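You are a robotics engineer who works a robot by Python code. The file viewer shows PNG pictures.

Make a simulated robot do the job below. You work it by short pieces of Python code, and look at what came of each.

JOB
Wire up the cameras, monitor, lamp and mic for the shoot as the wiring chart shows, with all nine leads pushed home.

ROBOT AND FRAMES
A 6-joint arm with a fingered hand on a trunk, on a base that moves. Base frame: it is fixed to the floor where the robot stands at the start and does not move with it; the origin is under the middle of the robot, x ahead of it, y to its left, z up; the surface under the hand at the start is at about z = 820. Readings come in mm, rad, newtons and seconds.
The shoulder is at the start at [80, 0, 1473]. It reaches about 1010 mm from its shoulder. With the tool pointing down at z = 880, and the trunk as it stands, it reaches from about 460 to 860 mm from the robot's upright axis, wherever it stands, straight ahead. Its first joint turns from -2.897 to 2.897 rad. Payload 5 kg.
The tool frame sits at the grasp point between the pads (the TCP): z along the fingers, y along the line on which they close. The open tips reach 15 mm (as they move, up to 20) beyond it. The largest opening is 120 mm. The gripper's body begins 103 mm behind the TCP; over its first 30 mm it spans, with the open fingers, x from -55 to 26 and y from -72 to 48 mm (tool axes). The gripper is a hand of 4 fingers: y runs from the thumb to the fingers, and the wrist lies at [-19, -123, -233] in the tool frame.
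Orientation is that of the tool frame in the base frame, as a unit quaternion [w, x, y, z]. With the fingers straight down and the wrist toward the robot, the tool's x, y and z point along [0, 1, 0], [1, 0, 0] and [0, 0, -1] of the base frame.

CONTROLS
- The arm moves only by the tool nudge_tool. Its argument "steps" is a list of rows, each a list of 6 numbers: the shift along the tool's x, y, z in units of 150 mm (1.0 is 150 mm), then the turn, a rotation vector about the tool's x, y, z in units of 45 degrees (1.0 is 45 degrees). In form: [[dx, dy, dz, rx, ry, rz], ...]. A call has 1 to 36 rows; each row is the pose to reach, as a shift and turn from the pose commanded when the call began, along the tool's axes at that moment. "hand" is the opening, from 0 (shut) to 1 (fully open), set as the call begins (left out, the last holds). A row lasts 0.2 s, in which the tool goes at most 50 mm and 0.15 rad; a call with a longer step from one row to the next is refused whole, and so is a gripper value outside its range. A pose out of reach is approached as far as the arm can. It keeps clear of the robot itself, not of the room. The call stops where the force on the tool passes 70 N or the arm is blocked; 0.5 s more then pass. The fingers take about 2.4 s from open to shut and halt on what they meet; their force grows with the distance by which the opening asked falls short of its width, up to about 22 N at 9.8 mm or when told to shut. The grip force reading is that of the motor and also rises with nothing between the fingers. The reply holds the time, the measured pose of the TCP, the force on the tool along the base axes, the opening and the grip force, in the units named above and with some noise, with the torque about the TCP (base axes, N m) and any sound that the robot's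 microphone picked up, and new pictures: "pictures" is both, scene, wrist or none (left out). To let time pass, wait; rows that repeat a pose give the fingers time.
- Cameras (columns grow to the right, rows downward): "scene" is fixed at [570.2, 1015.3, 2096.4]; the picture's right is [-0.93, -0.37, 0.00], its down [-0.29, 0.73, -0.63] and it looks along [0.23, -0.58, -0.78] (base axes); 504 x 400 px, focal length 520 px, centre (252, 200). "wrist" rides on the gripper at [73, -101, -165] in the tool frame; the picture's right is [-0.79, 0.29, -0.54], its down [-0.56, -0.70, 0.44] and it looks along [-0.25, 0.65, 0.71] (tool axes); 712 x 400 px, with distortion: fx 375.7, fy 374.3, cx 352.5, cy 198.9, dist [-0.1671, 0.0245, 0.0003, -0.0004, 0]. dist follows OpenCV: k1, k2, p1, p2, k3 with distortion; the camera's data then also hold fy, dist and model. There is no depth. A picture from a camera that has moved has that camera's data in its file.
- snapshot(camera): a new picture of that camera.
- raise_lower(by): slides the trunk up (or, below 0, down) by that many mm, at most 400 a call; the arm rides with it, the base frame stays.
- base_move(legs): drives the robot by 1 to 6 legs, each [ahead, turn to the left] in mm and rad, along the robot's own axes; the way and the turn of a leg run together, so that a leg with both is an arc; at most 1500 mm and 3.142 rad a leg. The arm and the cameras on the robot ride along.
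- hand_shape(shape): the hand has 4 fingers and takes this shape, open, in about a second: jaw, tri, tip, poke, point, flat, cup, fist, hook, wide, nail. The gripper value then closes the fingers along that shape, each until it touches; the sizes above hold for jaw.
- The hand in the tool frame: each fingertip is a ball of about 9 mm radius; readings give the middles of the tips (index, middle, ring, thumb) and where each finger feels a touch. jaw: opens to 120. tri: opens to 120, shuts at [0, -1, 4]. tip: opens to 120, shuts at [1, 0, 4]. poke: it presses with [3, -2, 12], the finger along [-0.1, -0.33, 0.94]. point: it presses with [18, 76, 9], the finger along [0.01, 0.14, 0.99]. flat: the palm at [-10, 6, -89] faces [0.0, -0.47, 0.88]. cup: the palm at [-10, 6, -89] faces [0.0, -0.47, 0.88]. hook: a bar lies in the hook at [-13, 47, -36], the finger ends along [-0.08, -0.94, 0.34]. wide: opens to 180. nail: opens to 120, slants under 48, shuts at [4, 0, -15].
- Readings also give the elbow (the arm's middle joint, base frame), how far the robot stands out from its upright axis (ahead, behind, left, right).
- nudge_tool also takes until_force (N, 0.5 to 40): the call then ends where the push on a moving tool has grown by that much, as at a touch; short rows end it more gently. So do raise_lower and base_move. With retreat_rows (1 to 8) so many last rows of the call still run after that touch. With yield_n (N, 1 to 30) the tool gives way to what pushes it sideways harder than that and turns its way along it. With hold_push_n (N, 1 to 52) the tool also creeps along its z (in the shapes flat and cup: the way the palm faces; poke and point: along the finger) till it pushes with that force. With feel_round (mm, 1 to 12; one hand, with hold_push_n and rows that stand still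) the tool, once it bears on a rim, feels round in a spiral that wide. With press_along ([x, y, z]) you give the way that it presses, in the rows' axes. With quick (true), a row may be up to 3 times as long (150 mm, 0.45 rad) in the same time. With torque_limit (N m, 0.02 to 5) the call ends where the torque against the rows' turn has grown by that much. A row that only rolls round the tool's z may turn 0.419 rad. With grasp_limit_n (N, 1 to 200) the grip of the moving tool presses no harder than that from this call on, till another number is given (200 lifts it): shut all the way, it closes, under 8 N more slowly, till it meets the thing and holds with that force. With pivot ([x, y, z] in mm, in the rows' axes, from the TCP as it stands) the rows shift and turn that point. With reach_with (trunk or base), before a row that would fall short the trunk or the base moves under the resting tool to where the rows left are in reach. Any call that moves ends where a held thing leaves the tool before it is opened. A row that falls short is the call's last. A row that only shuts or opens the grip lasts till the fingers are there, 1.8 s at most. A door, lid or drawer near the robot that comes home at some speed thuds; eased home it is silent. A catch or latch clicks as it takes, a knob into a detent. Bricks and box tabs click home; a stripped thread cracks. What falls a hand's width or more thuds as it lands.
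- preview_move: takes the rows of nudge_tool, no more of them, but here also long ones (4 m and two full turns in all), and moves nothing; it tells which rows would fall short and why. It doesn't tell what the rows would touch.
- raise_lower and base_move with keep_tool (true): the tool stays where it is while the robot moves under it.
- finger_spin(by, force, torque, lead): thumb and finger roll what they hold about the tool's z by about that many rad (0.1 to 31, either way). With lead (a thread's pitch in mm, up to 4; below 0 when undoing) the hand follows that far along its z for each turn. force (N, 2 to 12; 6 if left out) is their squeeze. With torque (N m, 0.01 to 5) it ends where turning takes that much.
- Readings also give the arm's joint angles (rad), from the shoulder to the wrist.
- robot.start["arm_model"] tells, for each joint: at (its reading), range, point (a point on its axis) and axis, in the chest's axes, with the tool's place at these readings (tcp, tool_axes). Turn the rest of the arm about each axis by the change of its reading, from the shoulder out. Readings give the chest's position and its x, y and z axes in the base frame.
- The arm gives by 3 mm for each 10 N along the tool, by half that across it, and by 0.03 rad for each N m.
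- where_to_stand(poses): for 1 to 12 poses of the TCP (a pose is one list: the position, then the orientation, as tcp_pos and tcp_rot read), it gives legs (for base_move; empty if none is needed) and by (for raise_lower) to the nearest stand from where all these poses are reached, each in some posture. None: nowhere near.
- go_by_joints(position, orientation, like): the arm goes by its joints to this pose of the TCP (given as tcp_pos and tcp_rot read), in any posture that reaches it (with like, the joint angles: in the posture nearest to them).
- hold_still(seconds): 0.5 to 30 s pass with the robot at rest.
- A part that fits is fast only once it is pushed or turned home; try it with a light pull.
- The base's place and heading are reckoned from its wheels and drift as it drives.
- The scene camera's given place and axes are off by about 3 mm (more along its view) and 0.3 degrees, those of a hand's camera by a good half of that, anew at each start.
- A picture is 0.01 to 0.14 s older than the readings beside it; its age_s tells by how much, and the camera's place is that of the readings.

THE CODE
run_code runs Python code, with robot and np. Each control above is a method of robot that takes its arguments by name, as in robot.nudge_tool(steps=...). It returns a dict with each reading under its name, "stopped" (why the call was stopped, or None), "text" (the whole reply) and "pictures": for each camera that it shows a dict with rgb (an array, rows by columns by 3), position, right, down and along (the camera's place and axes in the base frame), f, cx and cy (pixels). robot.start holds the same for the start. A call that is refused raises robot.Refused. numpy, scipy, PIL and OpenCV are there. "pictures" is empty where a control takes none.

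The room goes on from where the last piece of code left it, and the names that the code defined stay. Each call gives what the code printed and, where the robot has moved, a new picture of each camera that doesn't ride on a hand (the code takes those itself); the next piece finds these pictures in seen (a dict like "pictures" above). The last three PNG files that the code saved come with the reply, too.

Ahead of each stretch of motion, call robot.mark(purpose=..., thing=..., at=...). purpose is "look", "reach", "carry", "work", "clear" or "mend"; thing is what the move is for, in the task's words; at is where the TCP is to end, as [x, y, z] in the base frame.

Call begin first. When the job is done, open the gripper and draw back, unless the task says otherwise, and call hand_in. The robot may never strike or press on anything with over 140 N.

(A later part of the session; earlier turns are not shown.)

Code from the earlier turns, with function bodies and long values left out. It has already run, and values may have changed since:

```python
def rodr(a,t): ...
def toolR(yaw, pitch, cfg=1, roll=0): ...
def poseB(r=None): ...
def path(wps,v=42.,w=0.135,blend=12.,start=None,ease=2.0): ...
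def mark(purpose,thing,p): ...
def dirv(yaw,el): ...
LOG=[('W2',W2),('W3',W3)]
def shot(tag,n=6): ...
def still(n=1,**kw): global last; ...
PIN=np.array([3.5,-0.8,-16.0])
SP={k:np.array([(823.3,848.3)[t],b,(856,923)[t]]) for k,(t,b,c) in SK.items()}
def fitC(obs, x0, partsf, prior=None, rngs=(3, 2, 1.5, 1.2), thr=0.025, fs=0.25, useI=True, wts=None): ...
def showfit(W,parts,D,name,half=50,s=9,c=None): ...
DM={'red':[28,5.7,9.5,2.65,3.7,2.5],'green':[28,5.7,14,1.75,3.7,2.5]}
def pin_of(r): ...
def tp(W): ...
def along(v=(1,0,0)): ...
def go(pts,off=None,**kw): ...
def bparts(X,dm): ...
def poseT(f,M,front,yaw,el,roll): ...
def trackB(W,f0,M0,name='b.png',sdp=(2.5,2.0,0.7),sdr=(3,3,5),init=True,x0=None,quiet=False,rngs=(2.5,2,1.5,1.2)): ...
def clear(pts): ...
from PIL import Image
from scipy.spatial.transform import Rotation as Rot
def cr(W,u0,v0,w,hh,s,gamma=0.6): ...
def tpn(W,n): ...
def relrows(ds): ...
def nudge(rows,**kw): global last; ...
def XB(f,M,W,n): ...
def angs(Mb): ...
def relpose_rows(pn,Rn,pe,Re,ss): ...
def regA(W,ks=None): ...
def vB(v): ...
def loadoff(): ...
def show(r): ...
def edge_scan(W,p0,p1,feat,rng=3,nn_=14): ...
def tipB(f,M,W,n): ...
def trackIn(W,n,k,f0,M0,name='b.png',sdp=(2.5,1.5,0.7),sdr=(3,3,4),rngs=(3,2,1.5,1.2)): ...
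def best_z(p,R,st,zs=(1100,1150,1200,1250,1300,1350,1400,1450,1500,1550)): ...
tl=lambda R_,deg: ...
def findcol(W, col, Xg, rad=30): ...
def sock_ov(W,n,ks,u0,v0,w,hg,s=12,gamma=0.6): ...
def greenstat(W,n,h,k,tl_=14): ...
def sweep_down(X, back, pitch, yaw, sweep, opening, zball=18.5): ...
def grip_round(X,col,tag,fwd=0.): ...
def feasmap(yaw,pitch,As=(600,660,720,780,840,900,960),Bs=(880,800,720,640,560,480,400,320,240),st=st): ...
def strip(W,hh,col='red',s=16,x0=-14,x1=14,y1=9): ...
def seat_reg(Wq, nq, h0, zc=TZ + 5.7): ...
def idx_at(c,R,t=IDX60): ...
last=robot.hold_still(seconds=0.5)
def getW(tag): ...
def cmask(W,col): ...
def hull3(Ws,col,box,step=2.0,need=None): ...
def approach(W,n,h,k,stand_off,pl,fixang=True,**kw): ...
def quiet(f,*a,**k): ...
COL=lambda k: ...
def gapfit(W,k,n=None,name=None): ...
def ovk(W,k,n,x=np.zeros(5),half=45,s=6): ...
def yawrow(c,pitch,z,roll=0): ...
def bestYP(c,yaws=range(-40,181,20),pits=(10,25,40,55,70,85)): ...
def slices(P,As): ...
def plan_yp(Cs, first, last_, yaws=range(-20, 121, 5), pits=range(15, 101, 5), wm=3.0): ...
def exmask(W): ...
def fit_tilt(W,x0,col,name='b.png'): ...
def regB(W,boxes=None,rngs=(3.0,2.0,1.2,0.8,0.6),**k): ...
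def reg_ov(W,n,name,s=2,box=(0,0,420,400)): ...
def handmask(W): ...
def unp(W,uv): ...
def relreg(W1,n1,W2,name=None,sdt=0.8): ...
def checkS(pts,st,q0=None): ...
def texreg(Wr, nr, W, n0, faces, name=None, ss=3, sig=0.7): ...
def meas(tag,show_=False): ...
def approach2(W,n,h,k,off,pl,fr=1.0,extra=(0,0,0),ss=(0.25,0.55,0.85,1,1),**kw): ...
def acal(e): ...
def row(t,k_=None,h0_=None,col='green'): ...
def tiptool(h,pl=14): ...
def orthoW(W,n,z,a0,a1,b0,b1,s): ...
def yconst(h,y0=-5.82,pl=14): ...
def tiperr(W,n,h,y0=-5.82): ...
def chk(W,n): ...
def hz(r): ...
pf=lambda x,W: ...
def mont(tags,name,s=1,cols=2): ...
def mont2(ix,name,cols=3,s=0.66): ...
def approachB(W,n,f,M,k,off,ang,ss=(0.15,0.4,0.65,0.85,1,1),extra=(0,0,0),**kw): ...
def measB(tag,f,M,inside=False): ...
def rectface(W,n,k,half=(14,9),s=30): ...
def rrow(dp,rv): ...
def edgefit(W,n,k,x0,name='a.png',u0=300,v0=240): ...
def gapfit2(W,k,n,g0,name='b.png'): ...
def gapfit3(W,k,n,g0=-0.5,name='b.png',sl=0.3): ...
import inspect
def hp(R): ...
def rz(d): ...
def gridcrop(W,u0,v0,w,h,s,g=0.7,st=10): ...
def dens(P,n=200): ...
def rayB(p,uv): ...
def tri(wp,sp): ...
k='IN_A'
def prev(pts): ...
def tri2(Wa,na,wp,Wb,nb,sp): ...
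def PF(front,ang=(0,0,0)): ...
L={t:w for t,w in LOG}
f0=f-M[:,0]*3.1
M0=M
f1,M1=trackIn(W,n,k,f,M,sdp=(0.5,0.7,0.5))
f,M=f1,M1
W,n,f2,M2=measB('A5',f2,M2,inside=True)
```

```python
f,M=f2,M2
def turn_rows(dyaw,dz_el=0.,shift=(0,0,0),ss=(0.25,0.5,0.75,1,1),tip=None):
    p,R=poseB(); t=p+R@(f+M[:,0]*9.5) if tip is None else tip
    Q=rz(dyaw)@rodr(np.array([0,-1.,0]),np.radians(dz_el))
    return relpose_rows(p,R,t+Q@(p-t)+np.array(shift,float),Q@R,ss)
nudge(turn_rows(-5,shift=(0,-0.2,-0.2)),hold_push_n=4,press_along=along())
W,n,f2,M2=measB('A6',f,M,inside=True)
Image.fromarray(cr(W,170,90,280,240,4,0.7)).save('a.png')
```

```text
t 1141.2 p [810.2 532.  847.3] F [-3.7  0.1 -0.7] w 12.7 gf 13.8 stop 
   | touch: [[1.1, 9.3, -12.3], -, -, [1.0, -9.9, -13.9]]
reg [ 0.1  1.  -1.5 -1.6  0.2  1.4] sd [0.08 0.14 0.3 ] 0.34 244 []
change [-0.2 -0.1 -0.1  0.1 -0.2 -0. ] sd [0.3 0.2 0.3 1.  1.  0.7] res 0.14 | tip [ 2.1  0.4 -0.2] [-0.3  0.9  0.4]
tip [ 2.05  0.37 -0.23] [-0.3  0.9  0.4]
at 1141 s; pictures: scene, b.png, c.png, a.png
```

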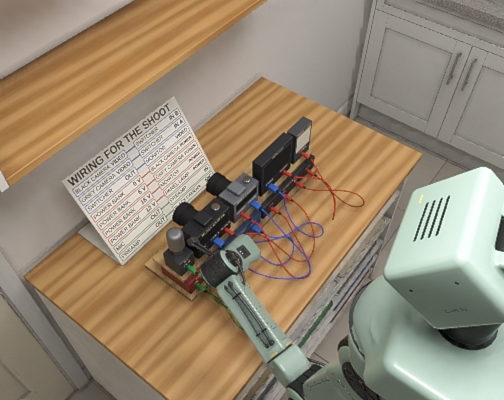

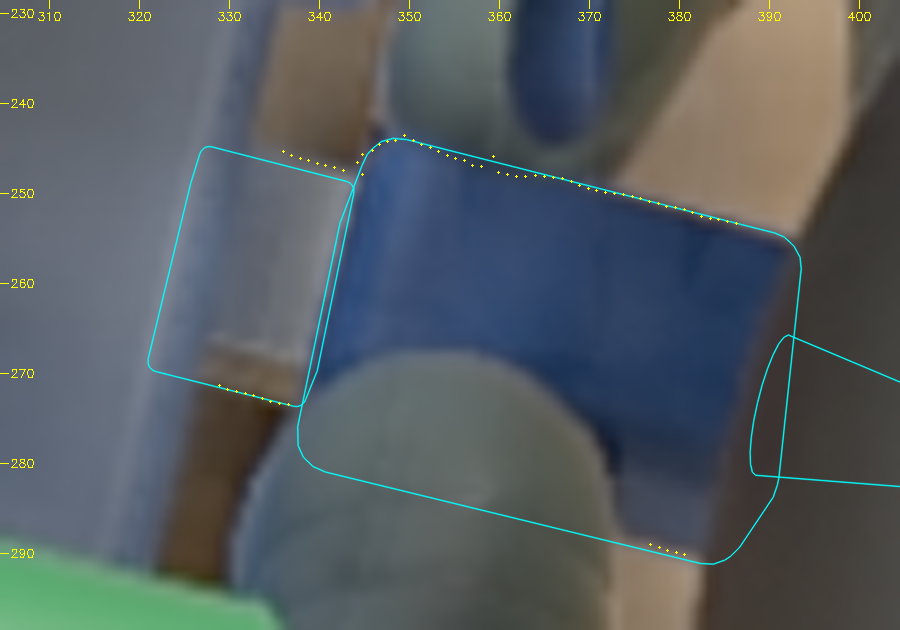

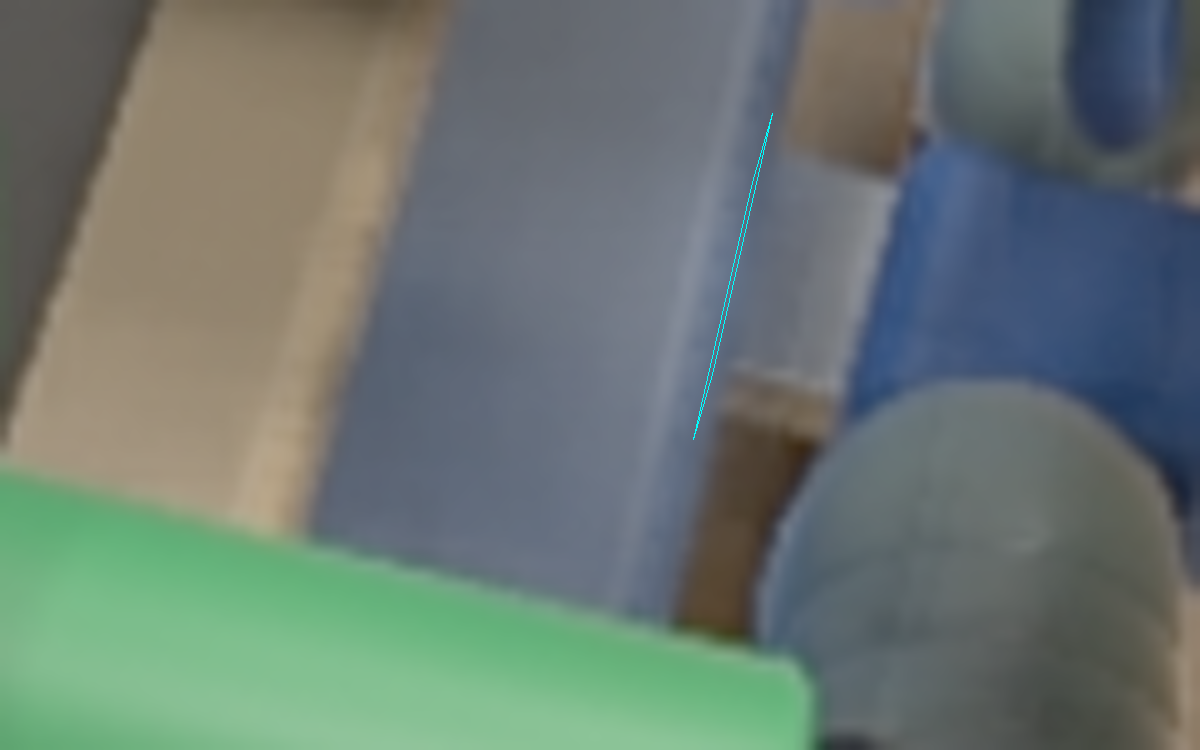

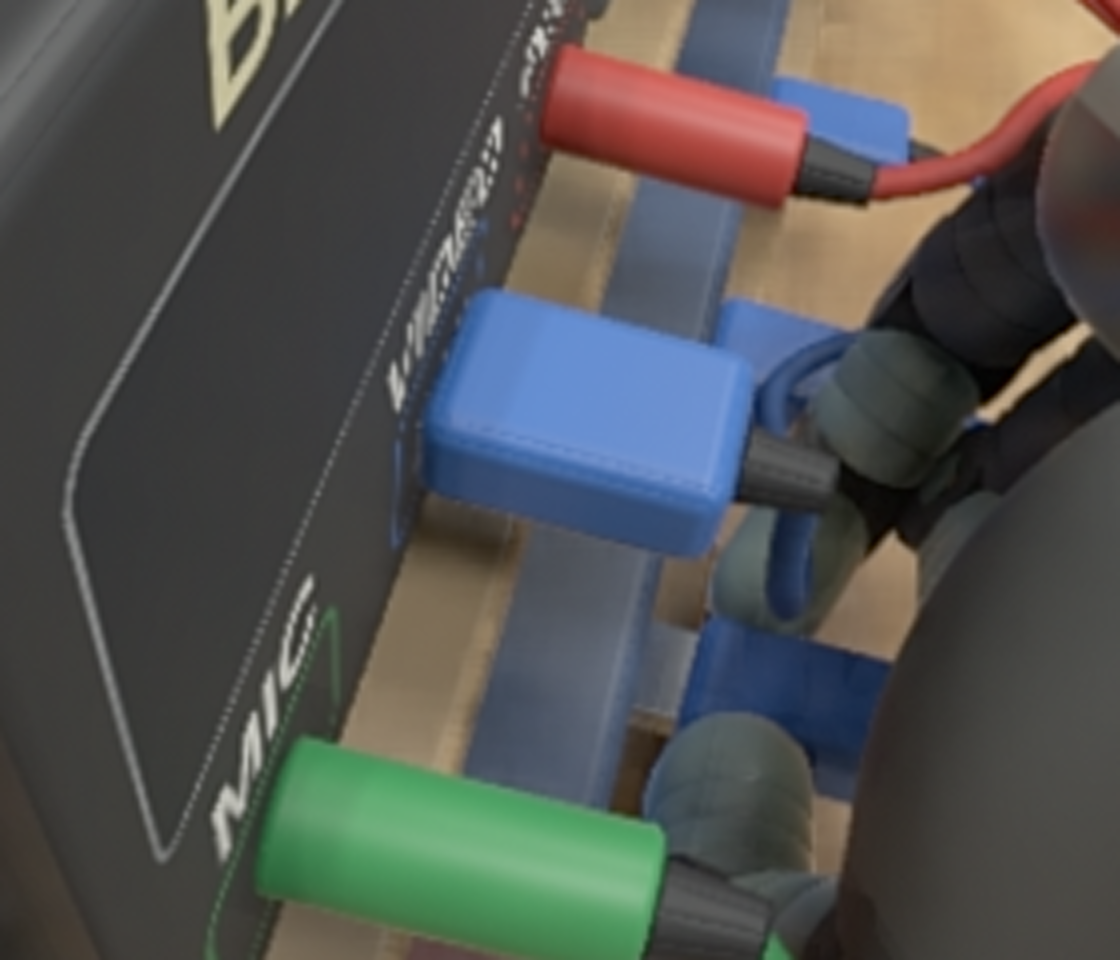

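```python
f,M=f2,M2
clear([poseB()])
still(3,hand=0,grasp_limit_n=19,hold_push_n=5,press_along=along())
still(6,hold_push_n=14,press_along=along())
W,n,f2,M2=measB('A7',f,M,inside=True)
Image.fromarray(cr(W,170,90,280,240,4,0.7)).save('a.png')
```

```text
clearance cam, wrist, body [ 9. 82. 48.] at rows [0 0 0]
t 1142.1 p [810.3 532.  847.2] F [-2.1 -0.9 -1. ] w 12.6 gf 19.0 stop 
   | mean F [-4.7 -0.5  0.1]
   | touch: [[2.1, 9.4, -11.6], -, -, [0.4, -10.7, -12.8]]
t 1143.5 p [813.7 531.9 848.9] F [-11.6  -1.8   0.6] w 12.7 gf 18.9 stop 
   | mean F [-9.7 -1.  -0. ]
   | touch: [[2.7, 8.9, -12.3], -, -, [0.6, -9.5, -14.3]]
reg [-0.5  1.3 -2.4  1.1  0.4  3.2] sd [0.1  0.21 0.35] 0.29 176 []
change [-0.9 -0.6 -0.   0.4  0.3  4.1] sd [0.2 0.2 0.2 1.4 1.3 1. ] res 0.18 | tip [3.8 1.2 0.5] [3.7 0.9 1. ]
tip [3.85 1.2  0.47] [3.7 0.9 1. ]
at 1144 s; pictures: scene, b.png, c.png, a.png
```

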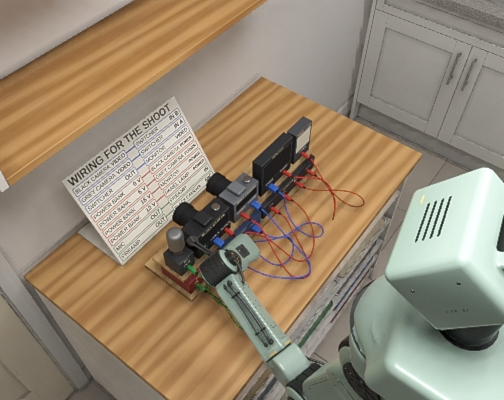

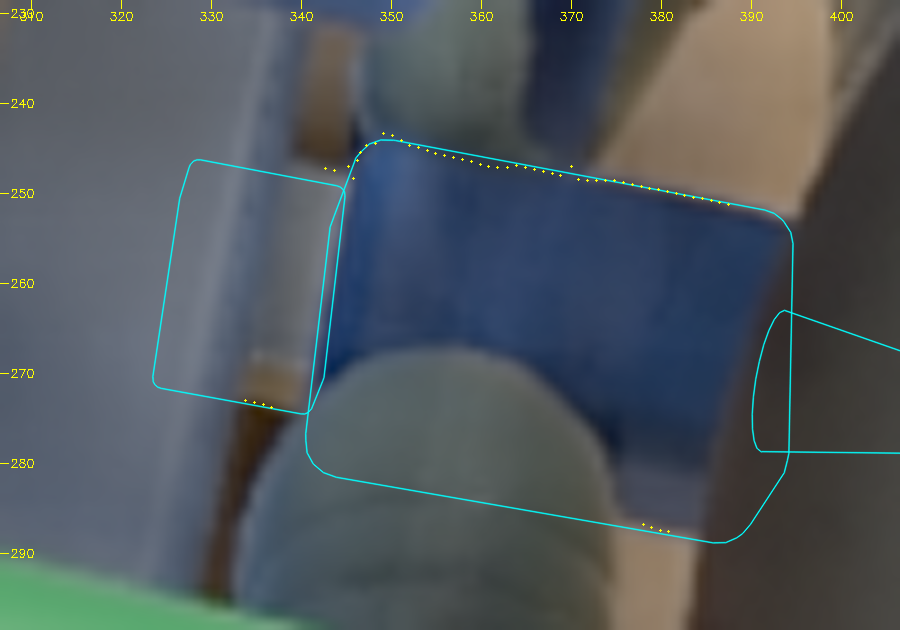

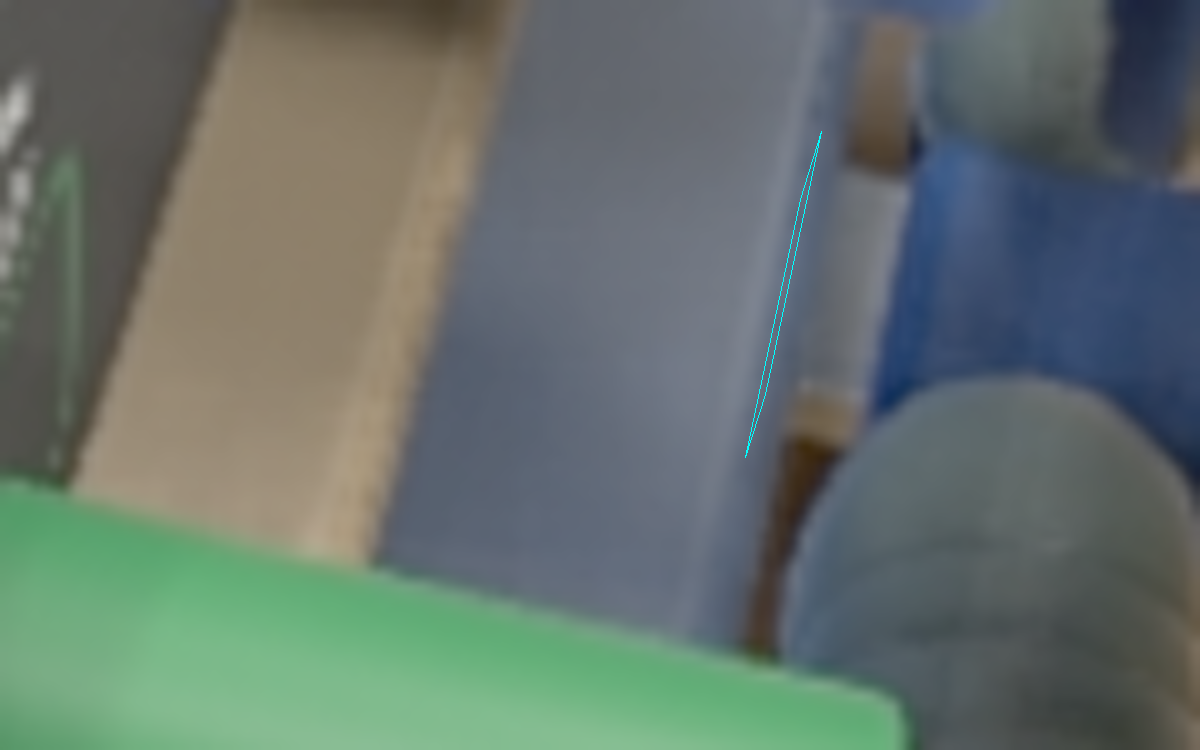

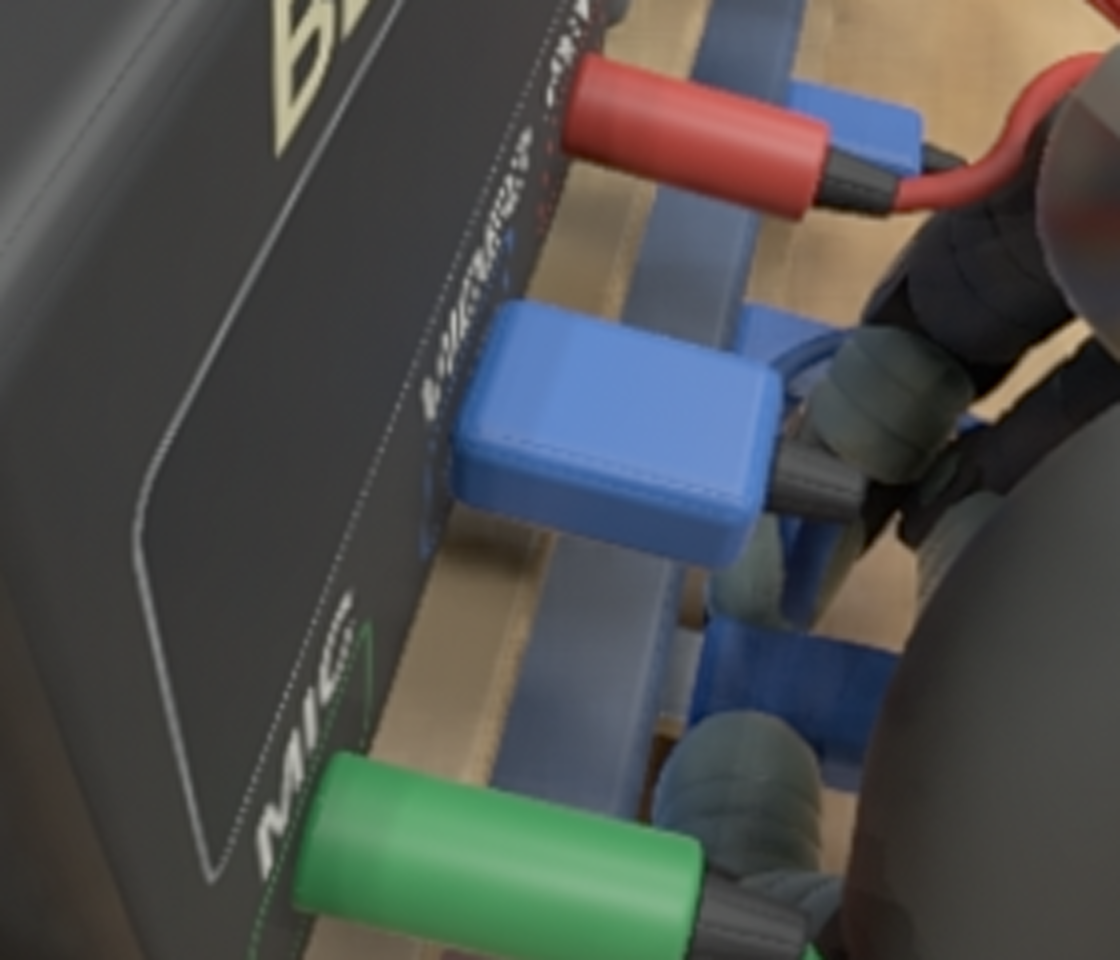

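```python
f,M=f2,M2
nudge(relrows([[0,0.3,0],[0,0.6,0]]+[[0,0.8,0]]*6),hold_push_n=17,press_along=along())
W,n,f2,M2=measB('A8',f,M,inside=True)
clear([poseB()])
Image.fromarray(cr(W,170,90,280,240,4,0.7)).save('a.png')
```

```text
t 1145.4 p [815.3 531.6 846.6] F [-16.1  -1.7   1.3] w 12.7 gf 18.9 stop 
   | mean F [-15.4  -2.    1.2]
   | touch: [[2.2, 8.3, -11.6], -, -, [2.1, -9.7, -13.8]]
reg [-0.   1.1 -0.5 -3.6 -2.3  0.7] sd [0.09 0.14 0.31] 0.24 207 []
change [-0.6 -0.1 -0.   0.1  0.4  1. ] sd [0.3 0.2 0.2 1.  1.4 1.1] res 0.19 | tip [ 5.3  1.  -0. ] [4.6 0.7 0.8]
tip [ 5.26  1.02 -0.03] [4.6 0.7 0.8]
clearance cam, wrist, body [ 5. 78. 43.] at rows [0 0 0]
at 1145 s; pictures: scene, b.png, c.png, a.png
```

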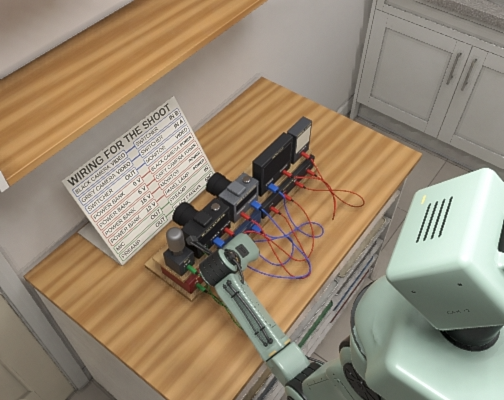

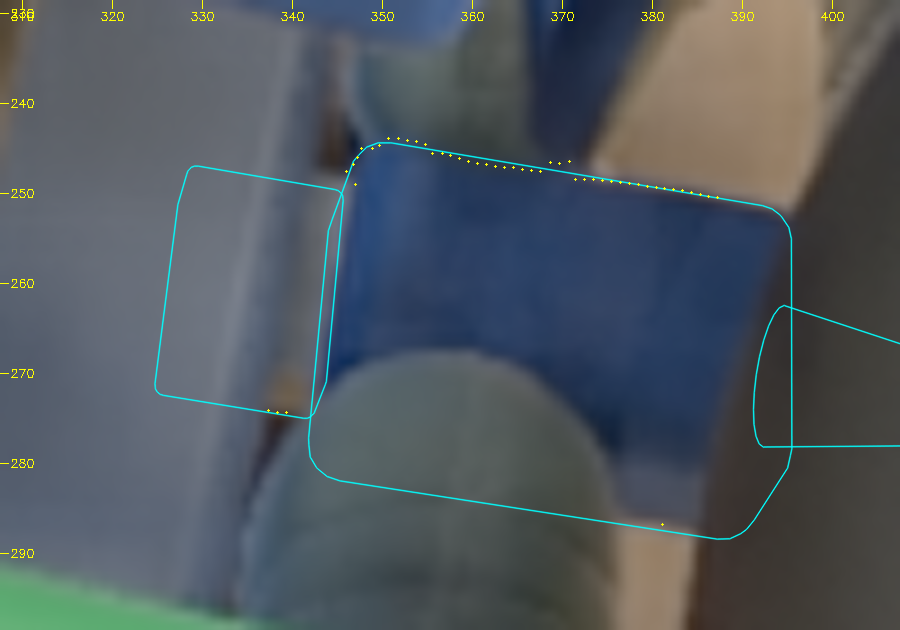

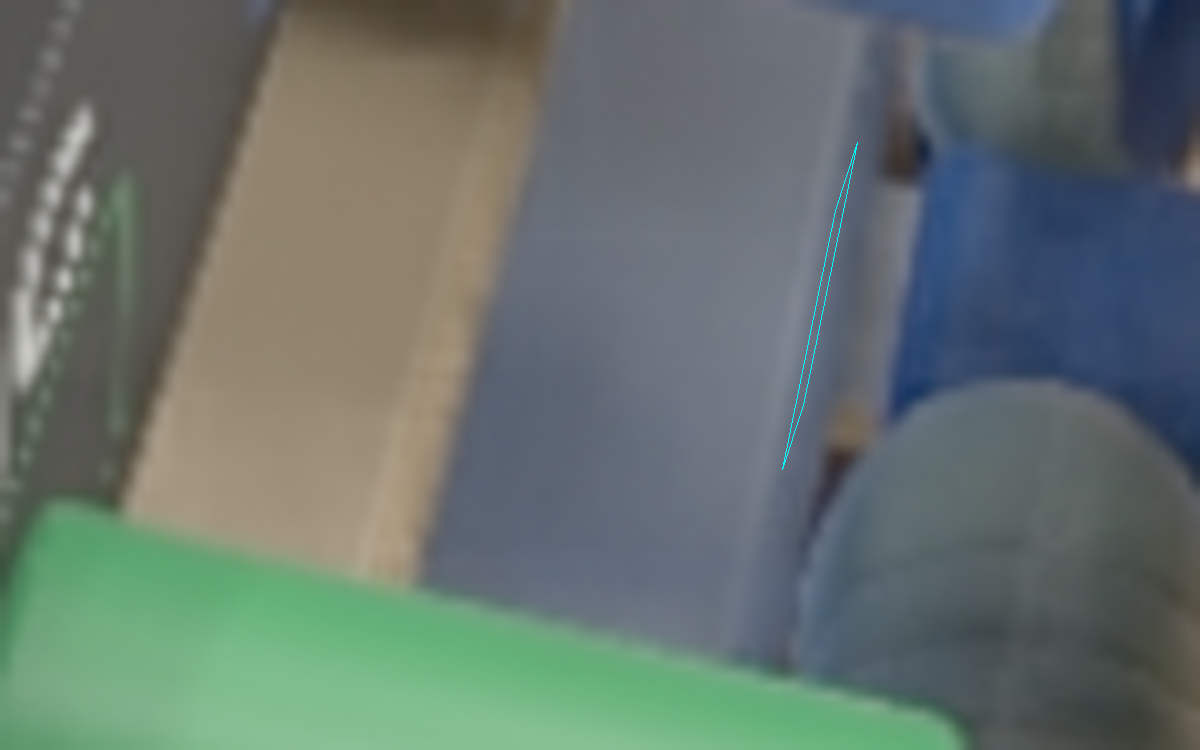

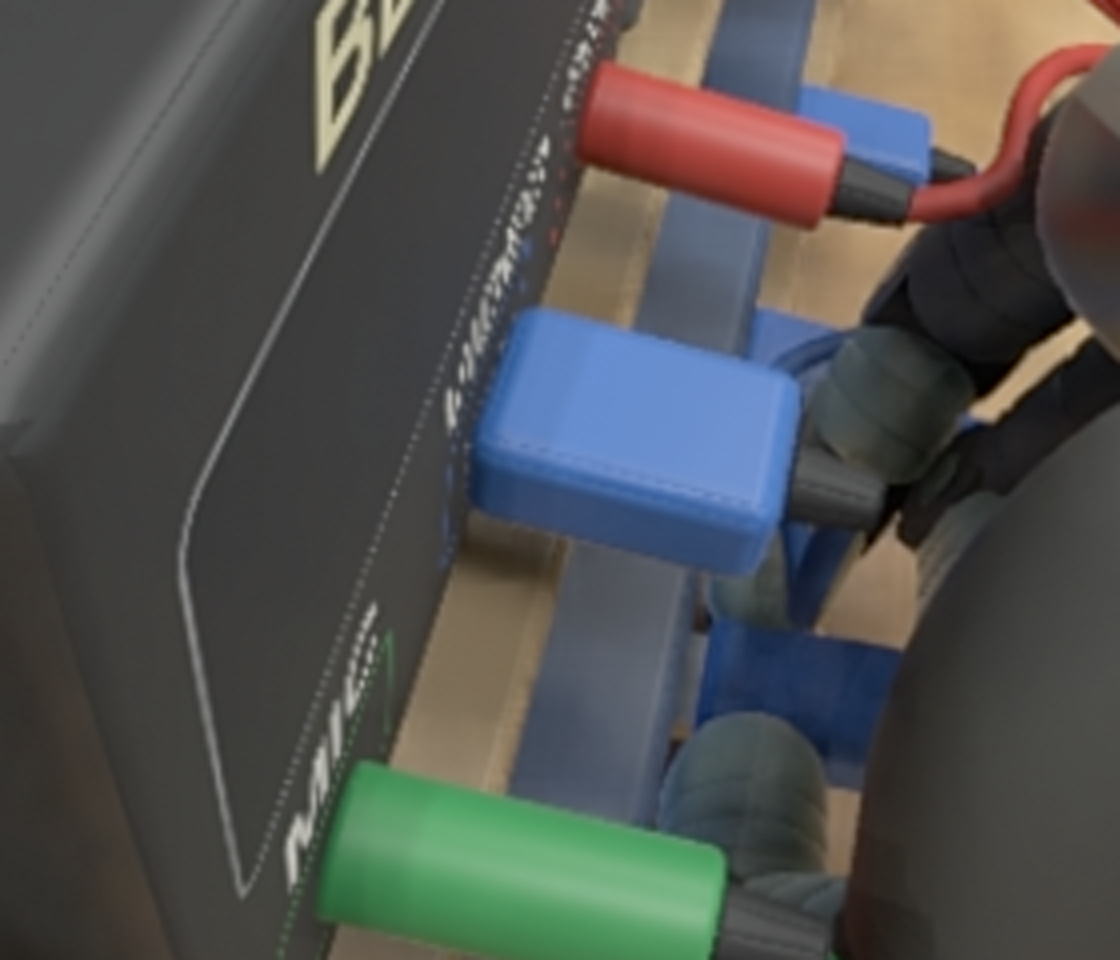

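```python
for i,(t,w) in enumerate(LOG):
    r=w['r']; p,R=poseB(r)
    if i>225 and p[0]>770 and p[2]>835 and r.get('shape')=='nail' and i<372 and r['width']<30:
        pw,Rw=tp(w); pin=pw+Rw@pin_of(r); kk=min(SP,key=lambda q:np.linalg.norm((SP[q]-pin)[1:]))
        if np.linalg.norm((SP[kk]-pin)[1:])<15 and kk in('GC_VID','BC_VID','MON_VID','SW_OUT','IN_B','IN_A'): print(i,t,kk,(pin-SP[kk]).round(1),np.array(hp(R)),r['width'],r['finger_force'],vB(r['contact_force']).round(1))
pw,Rw=tp(W); print('now',(pw+Rw@pin_of(last)-SP[k]).round(1),(tpn(W,n)[0]+tpn(W,n)[1]@pin_of(last)-SP[k]).round(1),hp(poseB()[1]))
```

```text
367 A1 IN_A [-34.1  -2.    6.1] [-2.  23.2  0.3] 14.2 6.6 [-1.2 -0.   0.3]
368 A2 IN_A [-21.6   0.4   5.2] [-2.1 22.4 -0.2] 13.4 13.6 [-0.8 -0.7 -0.8]
369 A3 IN_A [-21.7   0.4   4.9] [-3.3 22.2 -0.2] 12.8 14.1 [-1.5 -0.4 -0.9]
370 A4 IN_A [-17.   -0.3   5.4] [-3.2 22.3 -0.2] 12.7 14.1 [-2.3  0.3 -0.7]
371 A5 IN_A [-16.8  -1.3   5.5] [-3.1 22.2 -0.2] 12.7 13.9 [-1.9 -0.8 -0.7]
now [-12.   -1.4   5.4] [-12.1  -0.2   4.9] (np.float64(-8.4), np.float64(22.5), np.float64(-0.6))
at 1145 s; pictures: none, as the robot has not moved
```

```python
for i,(t,w) in enumerate(LOG):
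    r=w['r']; p,R=poseB(r)
    if 325<i<357 or 160<i<175:
        try:
            pw,Rw=tp(w); pin=pw+Rw@pin_of(r); kk=min(SP,key=lambda q:np.linalg.norm((SP[q]-pin)[1:]))
            print(i,t,kk,(pin-SP[kk]).round(1),np.array(hp(R)),r.get('shape'),r['width'],r['finger_force'],vB(r['contact_force']).round(1),r.get('touch'))
        except Exception as e: print(i,t,e)
```

```text
161 W156 IN_B [-104.5   11.    -8.1] [49.1 22.2 -2.3] nail 33.6 0.0 [-0.1  0.8  0.3] None
162 W157 IN_B [-111.3   16.7  -26.8] [41.1 21.8 -2.7] nail 12.6 15.0 [-0.3 -1.1  3.4] [[1.6, 8.5, -10.1], None, None, [2.6, -10.8, -14.8]]
163 W158 IN_B [-60.7   1.    4. ] [-2.1 21.9 -0.2] nail 10.7 6.1 [-0.  -0.9  0.3] [[4.1, 7.6, -13.1], None, None, [3.3, -11.1, -16.5]]
164 W159 IN_B [-60.7   1.    4. ] [-2.1 21.9 -0.2] nail 10.7 6.1 [-0.  -0.9  0.3] [[4.1, 7.6, -13.1], None, None, [3.3, -11.1, -16.5]]
165 W160 IN_B [-46.4   3.6   7.1] [-3.5 21.2 -0.2] nail 10.8 7.7 [ 0.7 -0.1 -0.1] [[3.9, 7.5, -13.1], None, None, [2.8, -11.3, -17.0]]
166 W161 IN_B [-40.1   2.4   7.5] [-3.5 21.2 -0.2] nail 10.8 15.3 [-2.8  0.8  0. ] [[1.5, 8.1, -10.7], None, None, [2.2, -11.7, -14.0]]
167 W162 IN_B [-36.2   2.6   7.3] [-7.8 21.   0.1] nail 10.5 22.2 [-12.5   0.2   1.1] [[4.8, 8.6, -9.7], None, None, [4.3, -11.3, -11.4]]
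168 W163 IN_B [-30.2   2.4   6.8] [-8.1 21.   0.2] nail 10.5 22.0 [-12.    0.7  -0.1] [[3.2, 8.3, -9.4], None, None, [-0.3, -10.5, -12.7]]
169 W164 BC_VID [-155.7  -16.2  -23.9] [37.4 39.8 -0.2] tip 112.5 0.2 [-0.2  0.7  0.2] None
170 W165 IN_A [-72.1  27.8  -2.8] [41.2 39.9 -0.3] tip 26.6 0.0 [ 0.4 -0.2 -0.4] None
171 W166 IN_A [-102.    14.   -21.8] [41.1 39.9  0.2] tip 24.1 0.1 [0.5 0.  0. ] None
172 W167 IN_A [-101.2   15.2  -22.6] [41.1 39.9  0.2] tip 8.6 10.0 [ 0.6  0.2 -0.1] [[2.0, 7.2, 4.0], None, None, [0.8, -4.7, 4.3]]
173 W168 BC_VID [-52.8  -5.2   0.9] [-101.1  -87.9  -86.3] tip 10.1 10.3 [ 0.1  0.3 -0.2] [[2.0, 7.5, 3.9], None, None, [0.7, -4.9, 2.7]]
174 W169 BC_VID [-40.5  -1.1   1.4] [-90.  -87.4 -86.9] tip 10.2 9.9 [-3.   0.6 -1.1] [[2.0, 6.9, 4.2], None, None, [0.7, -5.1, 2.2]]
326 hovB1 PRE_IN [143.9 125.4  -6.1] [-13.6  22.    0.5] nail 38.0 0.0 [-0.  -0.3 -0.5] None
327 topB1 PRE_IN [139.9 109.3 -19.8] [-13.5  21.9   0.4] nail 38.0 0.1 [-0.1 -0.7  0. ] None
328 topB2 PRE_IN [138.2 101.7 -17.2] [-13.5  21.9   0.4] nail 38.0 0.1 [-1.  -0.4  0. ] None
329 topB3 PRE_IN [138.2 101.7 -17.2] [-13.5  21.9   0.4] nail 38.0 0.1 [-1.  -0.4  0. ] None
330 topB4 PRE_IN [134.4  95.7 -13.9] [-13.5  22.    0.1] nail 22.8 0.1 [0.2 0.1 1. ] [None, None, None, [-2.0, -16.2, -6.9]]
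331 topB5 PRE_IN [126.4 107.3 -12. ] [-25.9  21.9  -0. ] nail 32.6 0.0 [-0.1  0.3  0. ] None
332 hovB2 PRE_IN [127.6 133.3  17.2] [-21.8  46.9  -0.2] tip 109.7 0.0 [-0.1  0.6  0.4] None
333 preB2 PRE_IN [132.9 116.9 -21.4] [-22.3  47.5   0.1] tip 25.3 0.1 [0.9 0.3 0.3] None
334 gB2 PRE_IN [131.9 123.5 -21.2] [-18.2  46.7   0.2] tip 10.3 9.9 [ 0.8 -0.1 -0.1] [[1.6, 5.6, 4.3], None, None, [0.5, -7.0, 3.9]]
335 gB2b PRE_IN [131.8 126.1 -23.2] [-18.2  46.8   0. ] tip 6.7 10.4 [0.6 1.4 2.5] [[2.5, 5.1, 5.0], None, None, [0.6, -9.9, 7.6]]
336 carB2 GC_VID [-110.5  -21.3   78.2] [ -8.2  67.9 -54.9] tip 7.7 5.9 [-0.5 -0.4  0.8] [[1.8, 5.9, 4.9], None, None, [2.8, -5.7, 3.9]]
337 aGV GC_VID [-52.5  -0.9  -0.5] [-74.1 -81.1 -84.8] tip 8.6 5.4 [ 0.8 -0.4 -0.7] [[3.0, 5.6, 5.9], None, None, [2.7, -6.4, 3.9]]
338 bGV GC_VID [-33.4  -5.6   2. ] [-26.   76.3 -85.2] tip 8.6 5.4 [ 0.3  0.4 -0.6] [[2.4, 6.1, 5.7], None, None, [1.8, -6.3, 4.2]]
339 cGV GC_VID [-35.7  -4.2   0.2] [-27.3  75.6 -85.3] tip 8.6 5.5 [-0.4  1.3  0.4] [[1.3, 6.2, 5.7], None, None, [1.1, -6.7, 3.7]]
340 dGV GC_VID [-30.5  -4.9   1.1] [-26.8  75.5 -85.1] tip 8.6 6.2 [-0.5  0.3 -0.1] [[1.8, 6.0, 5.1], None, None, [1.3, -5.9, 4.3]]
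341 eGV GC_VID [-29.5  -7.5  -0.8] [-26.9  75.5 -85.2] tip 7.6 6.8 [ 0.1  0.9 -0.3] [[2.1, 6.8, 4.8], None, None, [0.6, -5.4, 3.2]]
342 eGV2 GC_VID [-29.5  -7.5  -0.8] [-26.9  75.5 -85.2] tip 7.6 6.8 [ 0.1  0.9 -0.3] [[2.1, 6.8, 4.8], None, None, [0.6, -5.4, 3.2]]
343 fGV GC_VID [-30.5  -3.7   1.3] [-26.9  75.5 -85.2] tip 6.1 5.7 [-0.4 -0.6  0. ] [[2.3, 7.2, 4.3], None, None, [1.4, -4.1, 3.6]]
344 gGV GC_VID [-30.3  -3.6   1.4] [-11.5  86.1 -87.6] tip 6.1 5.0 [-0.1  0.2  0.2] [[2.1, 7.8, 5.0], None, None, [1.0, -5.5, 4.9]]
345 hGV GC_VID [-29.   -4.    1.7] [-13.5  85.8 -87.6] tip 8.0 5.2 [-1.9 -0.4 -0.7] [[2.2, 7.7, 5.0], None, None, [2.3, -3.5, 3.5]]
346 iGV GC_VID [-27.4  -4.3   1. ] [ 56.7  90.7 -85.9] tip 6.4 12.1 [-2.6  0.5 -0.8] [[2.2, 7.7, 4.6], None, None, [1.4, -4.2, 3.3]]
347 jGV GC_VID [-25.7  -4.6  -1.1] [ 56.5  90.7 -86.2] tip 6.2 13.9 [-7.1 -2.2 -2.1] [[3.6, 8.1, 4.5], None, None, [1.1, -4.1, 3.8]]
348 kGV GC_VID [-22.5  -5.1  -1.4] [ 56.4  90.6 -86.5] tip 7.6 16.4 [-16.7  -0.5  -3.8] [[4.2, 8.9, 4.9], None, None, [1.2, -3.1, 1.6]]
349 lGV GC_VID [-19.3  -3.5  -0.4] [ 58.4  90.8 -86.3] tip 7.6 16.9 [-17.2  -4.5  -4.1] [[4.9, 9.6, 4.6], None, None, [-0.9, -2.1, 1.5]]
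350 mGV GC_VID [-21.3  -5.4  -1. ] [ 57.2  90.6 -86.6] tip 6.9 21.5 [-21.9  -4.   -2.7] [[3.9, 9.9, 5.0], None, None, [-1.5, -2.1, 2.4]]
351 nGV GC_VID [-19.8  -5.3  -1.8] [ 54.6  90.5 -86.5] tip 7.0 22.0 [-20.3  -7.   -5.6] [[3.6, 10.5, 6.0], None, None, [-1.6, -1.2, 1.7]]
352 oGV GC_VID [-32.1   2.1   1.8] [ 59.8  91.  -85.8] tip 18.7 0.0 [0.2 0.4 0.2] None
353 pGV GC_VID [-34.5  -0.6   0.5] [ 59.9  90.9 -86. ] tip 2.7 11.2 [-1.1 -0.1 -0.3] [[4.6, 5.9, 6.4], None, None, [0.2, -5.3, 4.8]]
354 qGV GC_VID [-31.5  -0.4  -2.4] [ 60.   90.9 -86. ] tip 0.8 14.0 [-15.4  -1.8  -0.5] [[2.4, 6.9, 5.7], None, None, [-1.4, -4.9, 4.8]]
355 relGV GC_VID [-61.  -40.7  10.6] [ 60.2  91.  -85.7] tip 24.0 0.1 [ 0.  -0.5 -0.8] None
356 hovB3 MIC_OUT [-83.4  82.2  43.4] [31.9 22.  -0.2] nail 111.5 0.0 [ 0.3 -0.5 -0.1] None
at 1145 s; pictures: none, as the robot has not moved
```

```python
still(4,hold_push_n=3.5,press_along=along())
W=shot('A9',4); n=regA(W)
p,R=poseB(); pr,Rr=tpn(W,n); dcorr=p-pr; Rc=R@Rr.T
pin=pr+Rr@PIN; print('pinch',(pin-SP[k]).round(1))
f3,M3=trackIn(W,n,k,f2,M2); depth=(tipB(f3,M3,W,n)-SP[k])[0]
fr=SP[k][0]-9.5+depth
def AT(c,yaw): 
    Rg=toolR(yaw,22.5); return (np.array(c,float)+dcorr-Rg@PIN,Rc@Rg)
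p0=p-[0.7,0,0]
wps=[AT([fr-16,SP[k][1]-0.5,SP[k][2]+6],-6),AT([fr-30,SP[k][1]-1,SP[k][2]+5.5],-4),AT([fr-37,SP[k][1]-1.2,SP[k][2]+3],-4)]
pts=[(p0,R)]*3+path(wps,v=6,w=0.04,blend=6,start=(p0,R))
mark('reach','neck of the blue plug at SWITCHER IN A',pts[-1][0])
go(pts,off=loadoff(),hand=27/120)
W=shot('A10',8); n=regA(W)
print(gapfit2(W,k,n,4.5))
Image.fromarray(cr(W,170,90,280,240,4,0.7)).save('a.png')
```

```text
t 1146.4 p [815.1 532.2 847.2] F [-6.3 -3.4 -0.4] w 12.4 gf 18.7 stop 
   | mean F [-9.5 -3.2  0.3]
   | touch: [[3.5, 8.4, -11.9], -, -, [1.7, -9.9, -14.4]]
reg [-0.9  0.8 -1.1 -3.2  0.   1.2] sd [0.09 0.14 0.31] 0.29 207 []
pinch [-12.2   0.5   5.6]
change [ 0.8  0.1 -0.   0.2 -0.1 -0.1] sd [0.2 0.2 0.3 1.1 1.  0.8] res 0.18 | tip [ 5.1  1.5 -0.1] [4.6 0.6 1. ]
t 1148.9 p [784.1 532.6 843.2] F [0.1 0.2 0. ] w 28.0 gf 0.1 stop 
reg [-0.8  1.1  0.1 -0.9  2.6  2.3] sd [0.06 0.11 0.16] 0.17 269 []
[ 3.7  0.3 -0.9 -2.4 -1.7] [0.1 0.4 0.6 1.3 2.1] 0.24
[ 3.692  0.31  -0.908 -2.393 -1.725]
at 1149 s; pictures: scene, b.png, a.png
```

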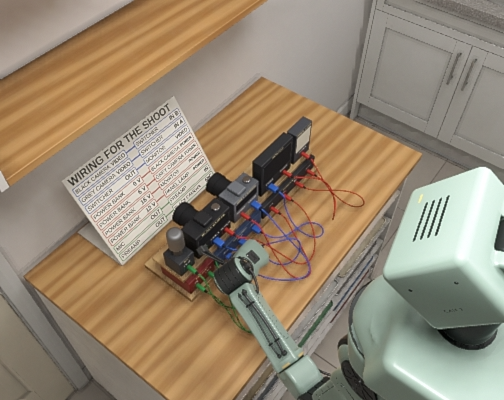

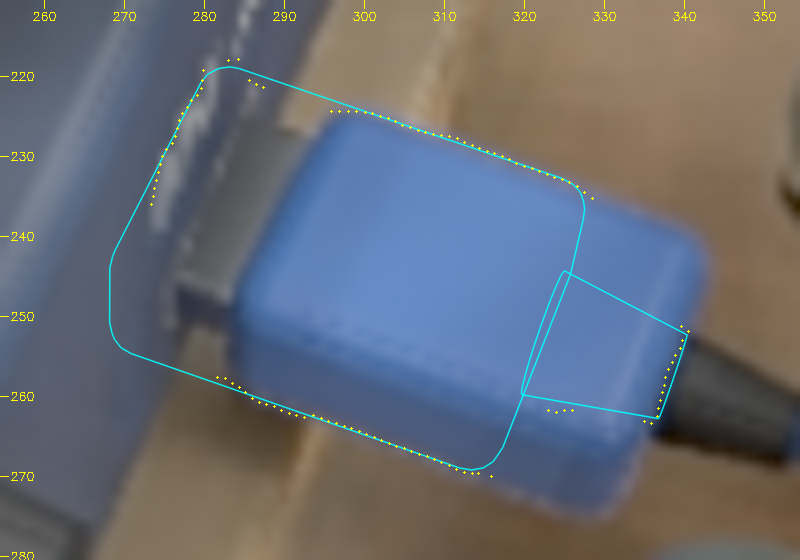

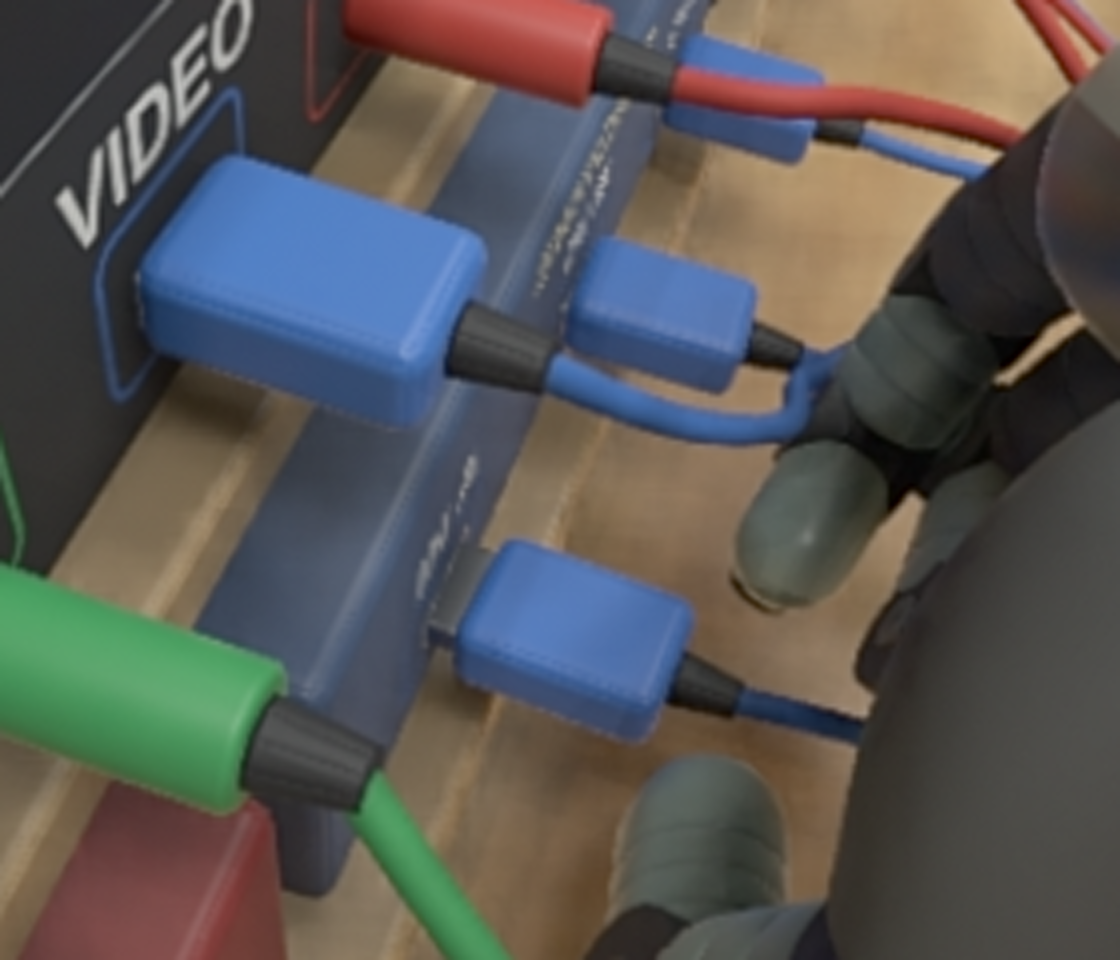

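```python
g=gapfit2(W,k,n,-4.5); print(g)
pr,Rr=tpn(W,n); print('pinch',(pr+Rr@pin_of(last)-SP[k]).round(1),'tips',[(pr+Rr@np.array(last['fingertips'][i])-SP[k]).round(1) for i in(0,3)])
```

```text
[-5.1  0.6  0.  -5.4 -3.7] [0.1 0.2 0.2 0.5 0.8] 0.3
[-5.069  0.558  0.009 -5.358 -3.664]
pinch [-42.7  -0.1   2.1] tips [array([-43.8, -22.5,   1.3]), array([-41.6,  23.8,   2.9])]
at 1149 s; pictures: b.png
```

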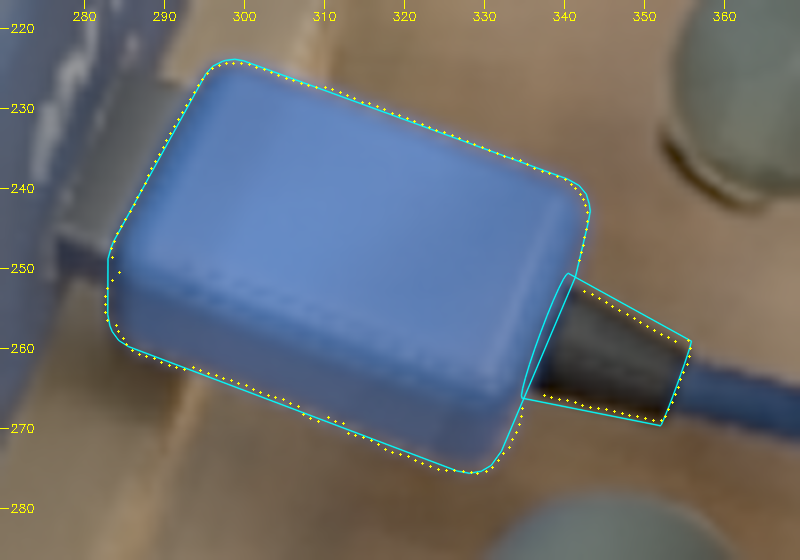

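```python
nudge(relrows([[1.2,0.6,0.8],[2.4,1.2,1.5],[2.6,1.3,1.6],[2.6,1.3,1.6]]),hand=0,grasp_limit_n=11)
still(1,hand=0)
W=shot('A11',8); n=regA(W)
pr,Rr=tpn(W,n); print('pinch',(pr+Rr@pin_of(last)-SP[k]).round(1))
g=gapfit3(W,k,n,name='b.png') if False else gapfit2(W,k,n,-5)
Image.fromarray(cr(W,230,150,200,170,5,0.7)).save('a.png')
```

```text
t 1150.2 p [785.5 533.6 843.6] F [-0.4 -1.4  0.7] w 8.3 gf 10.4 stop 
   | touch: [[7.8, 7.6, -5.9], -, -, [9.4, -11.5, -6.8]]
t 1150.9 p [785.3 533.5 843.7] F [-1.7 -1.2  0.7] w 7.0 gf 6.5 stop 
   | mean F [-1.2 -1.4 -0. ]
   | touch: [[7.6, 7.2, -4.9], -, -, [8.9, -12.9, -7.0]]
reg [-0.6  1.2  0.2 -0.4  2.1  1.5] sd [0.06 0.11 0.17] 0.23 265 []
pinch [-40.5   3.    2.8]
[ -5.4   0.4  -2.6  -5.9 -11.5] [0.1 0.3 0.6 0.7 1.3] 0.24
at 1151 s; pictures: scene, b.png, a.png
```

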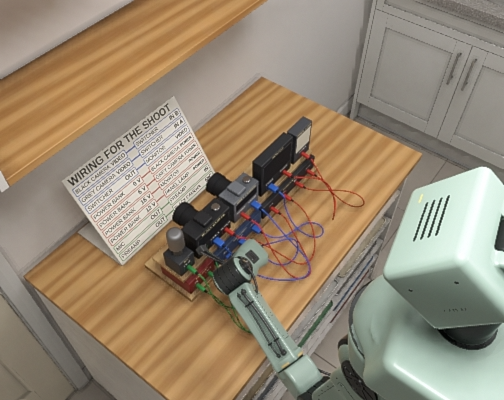

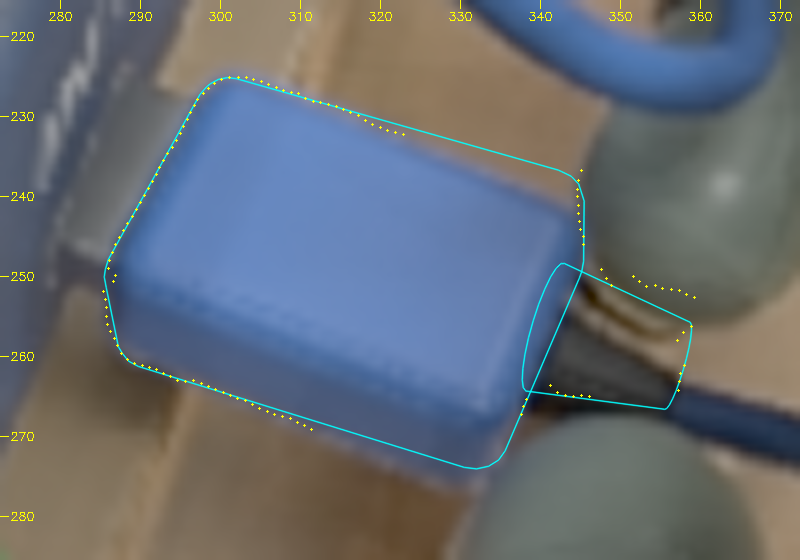

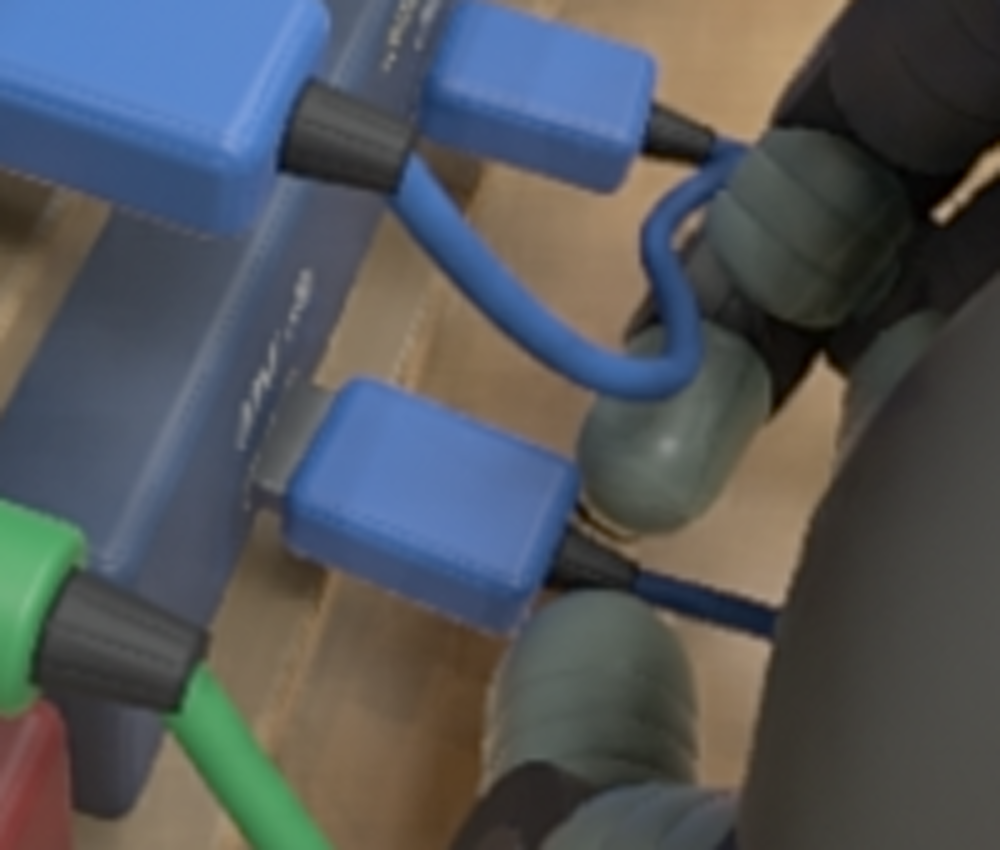

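```python
def gapfit4(W,k,n,starts,name='b.png',sdz=0.3):
    p,R=tp(W); Rn=Rot.from_rotvec(n[3:]*1e-3).as_matrix()
    def pf(x,W):
        c=SP[k]+[0,x[1],x[2]]+x[0]*dirv(x[3],x[4]); P=bparts([c[0],c[1],c[2],x[3],x[4],0],DM['blue'])
        return [(Q-p-n[:3])@Rn+p for Q in (P[0],)]
    best=None
    for s in starts:
        x,e,D,sd=fitC([W],np.array(s,float),pf,lambda x:x[1:]/np.r_[0.4,sdz,8,4],rngs=(2.5,2,1.5,1.2),wts=(1,),useI=False)
        sc=sum(d_[7].sum() for d_ in D)/(e+0.15); print(x.round(1),sd.round(1),round(e,2),round(sc))
        if best is None or sc>best[0]: best=(sc,x,D)
    showfit(W,pf(best[1],W),best[2],name,s=8); return best[1]
g=gapfit4(W,k,n,[(-5.2,0.5,0,-6,0),(-5.2,0.5,0,-4,3),(-5.2,0.5,0,-8,-3)])
print([(pr+Rr@np.array(t)-SP[k]).round(1) for t in last['touch'] if t is not None])
```

```text
[-5.   0.4 -0.  -7.2 -2. ] [0.1 0.2 0.2 0.5 0.8] 0.32 335
[-5.   0.4 -0.  -7.2 -1.9] [0.1 0.2 0.2 0.5 0.8] 0.31 339
[-5.   0.4 -0.  -7.2 -2. ] [0.1 0.2 0.2 0.5 0.8] 0.31 339
[array([-34.3,  -6.5,  -5.4]), array([-32.5,  13.5,  -3. ])]
at 1151 s; pictures: b.png
```

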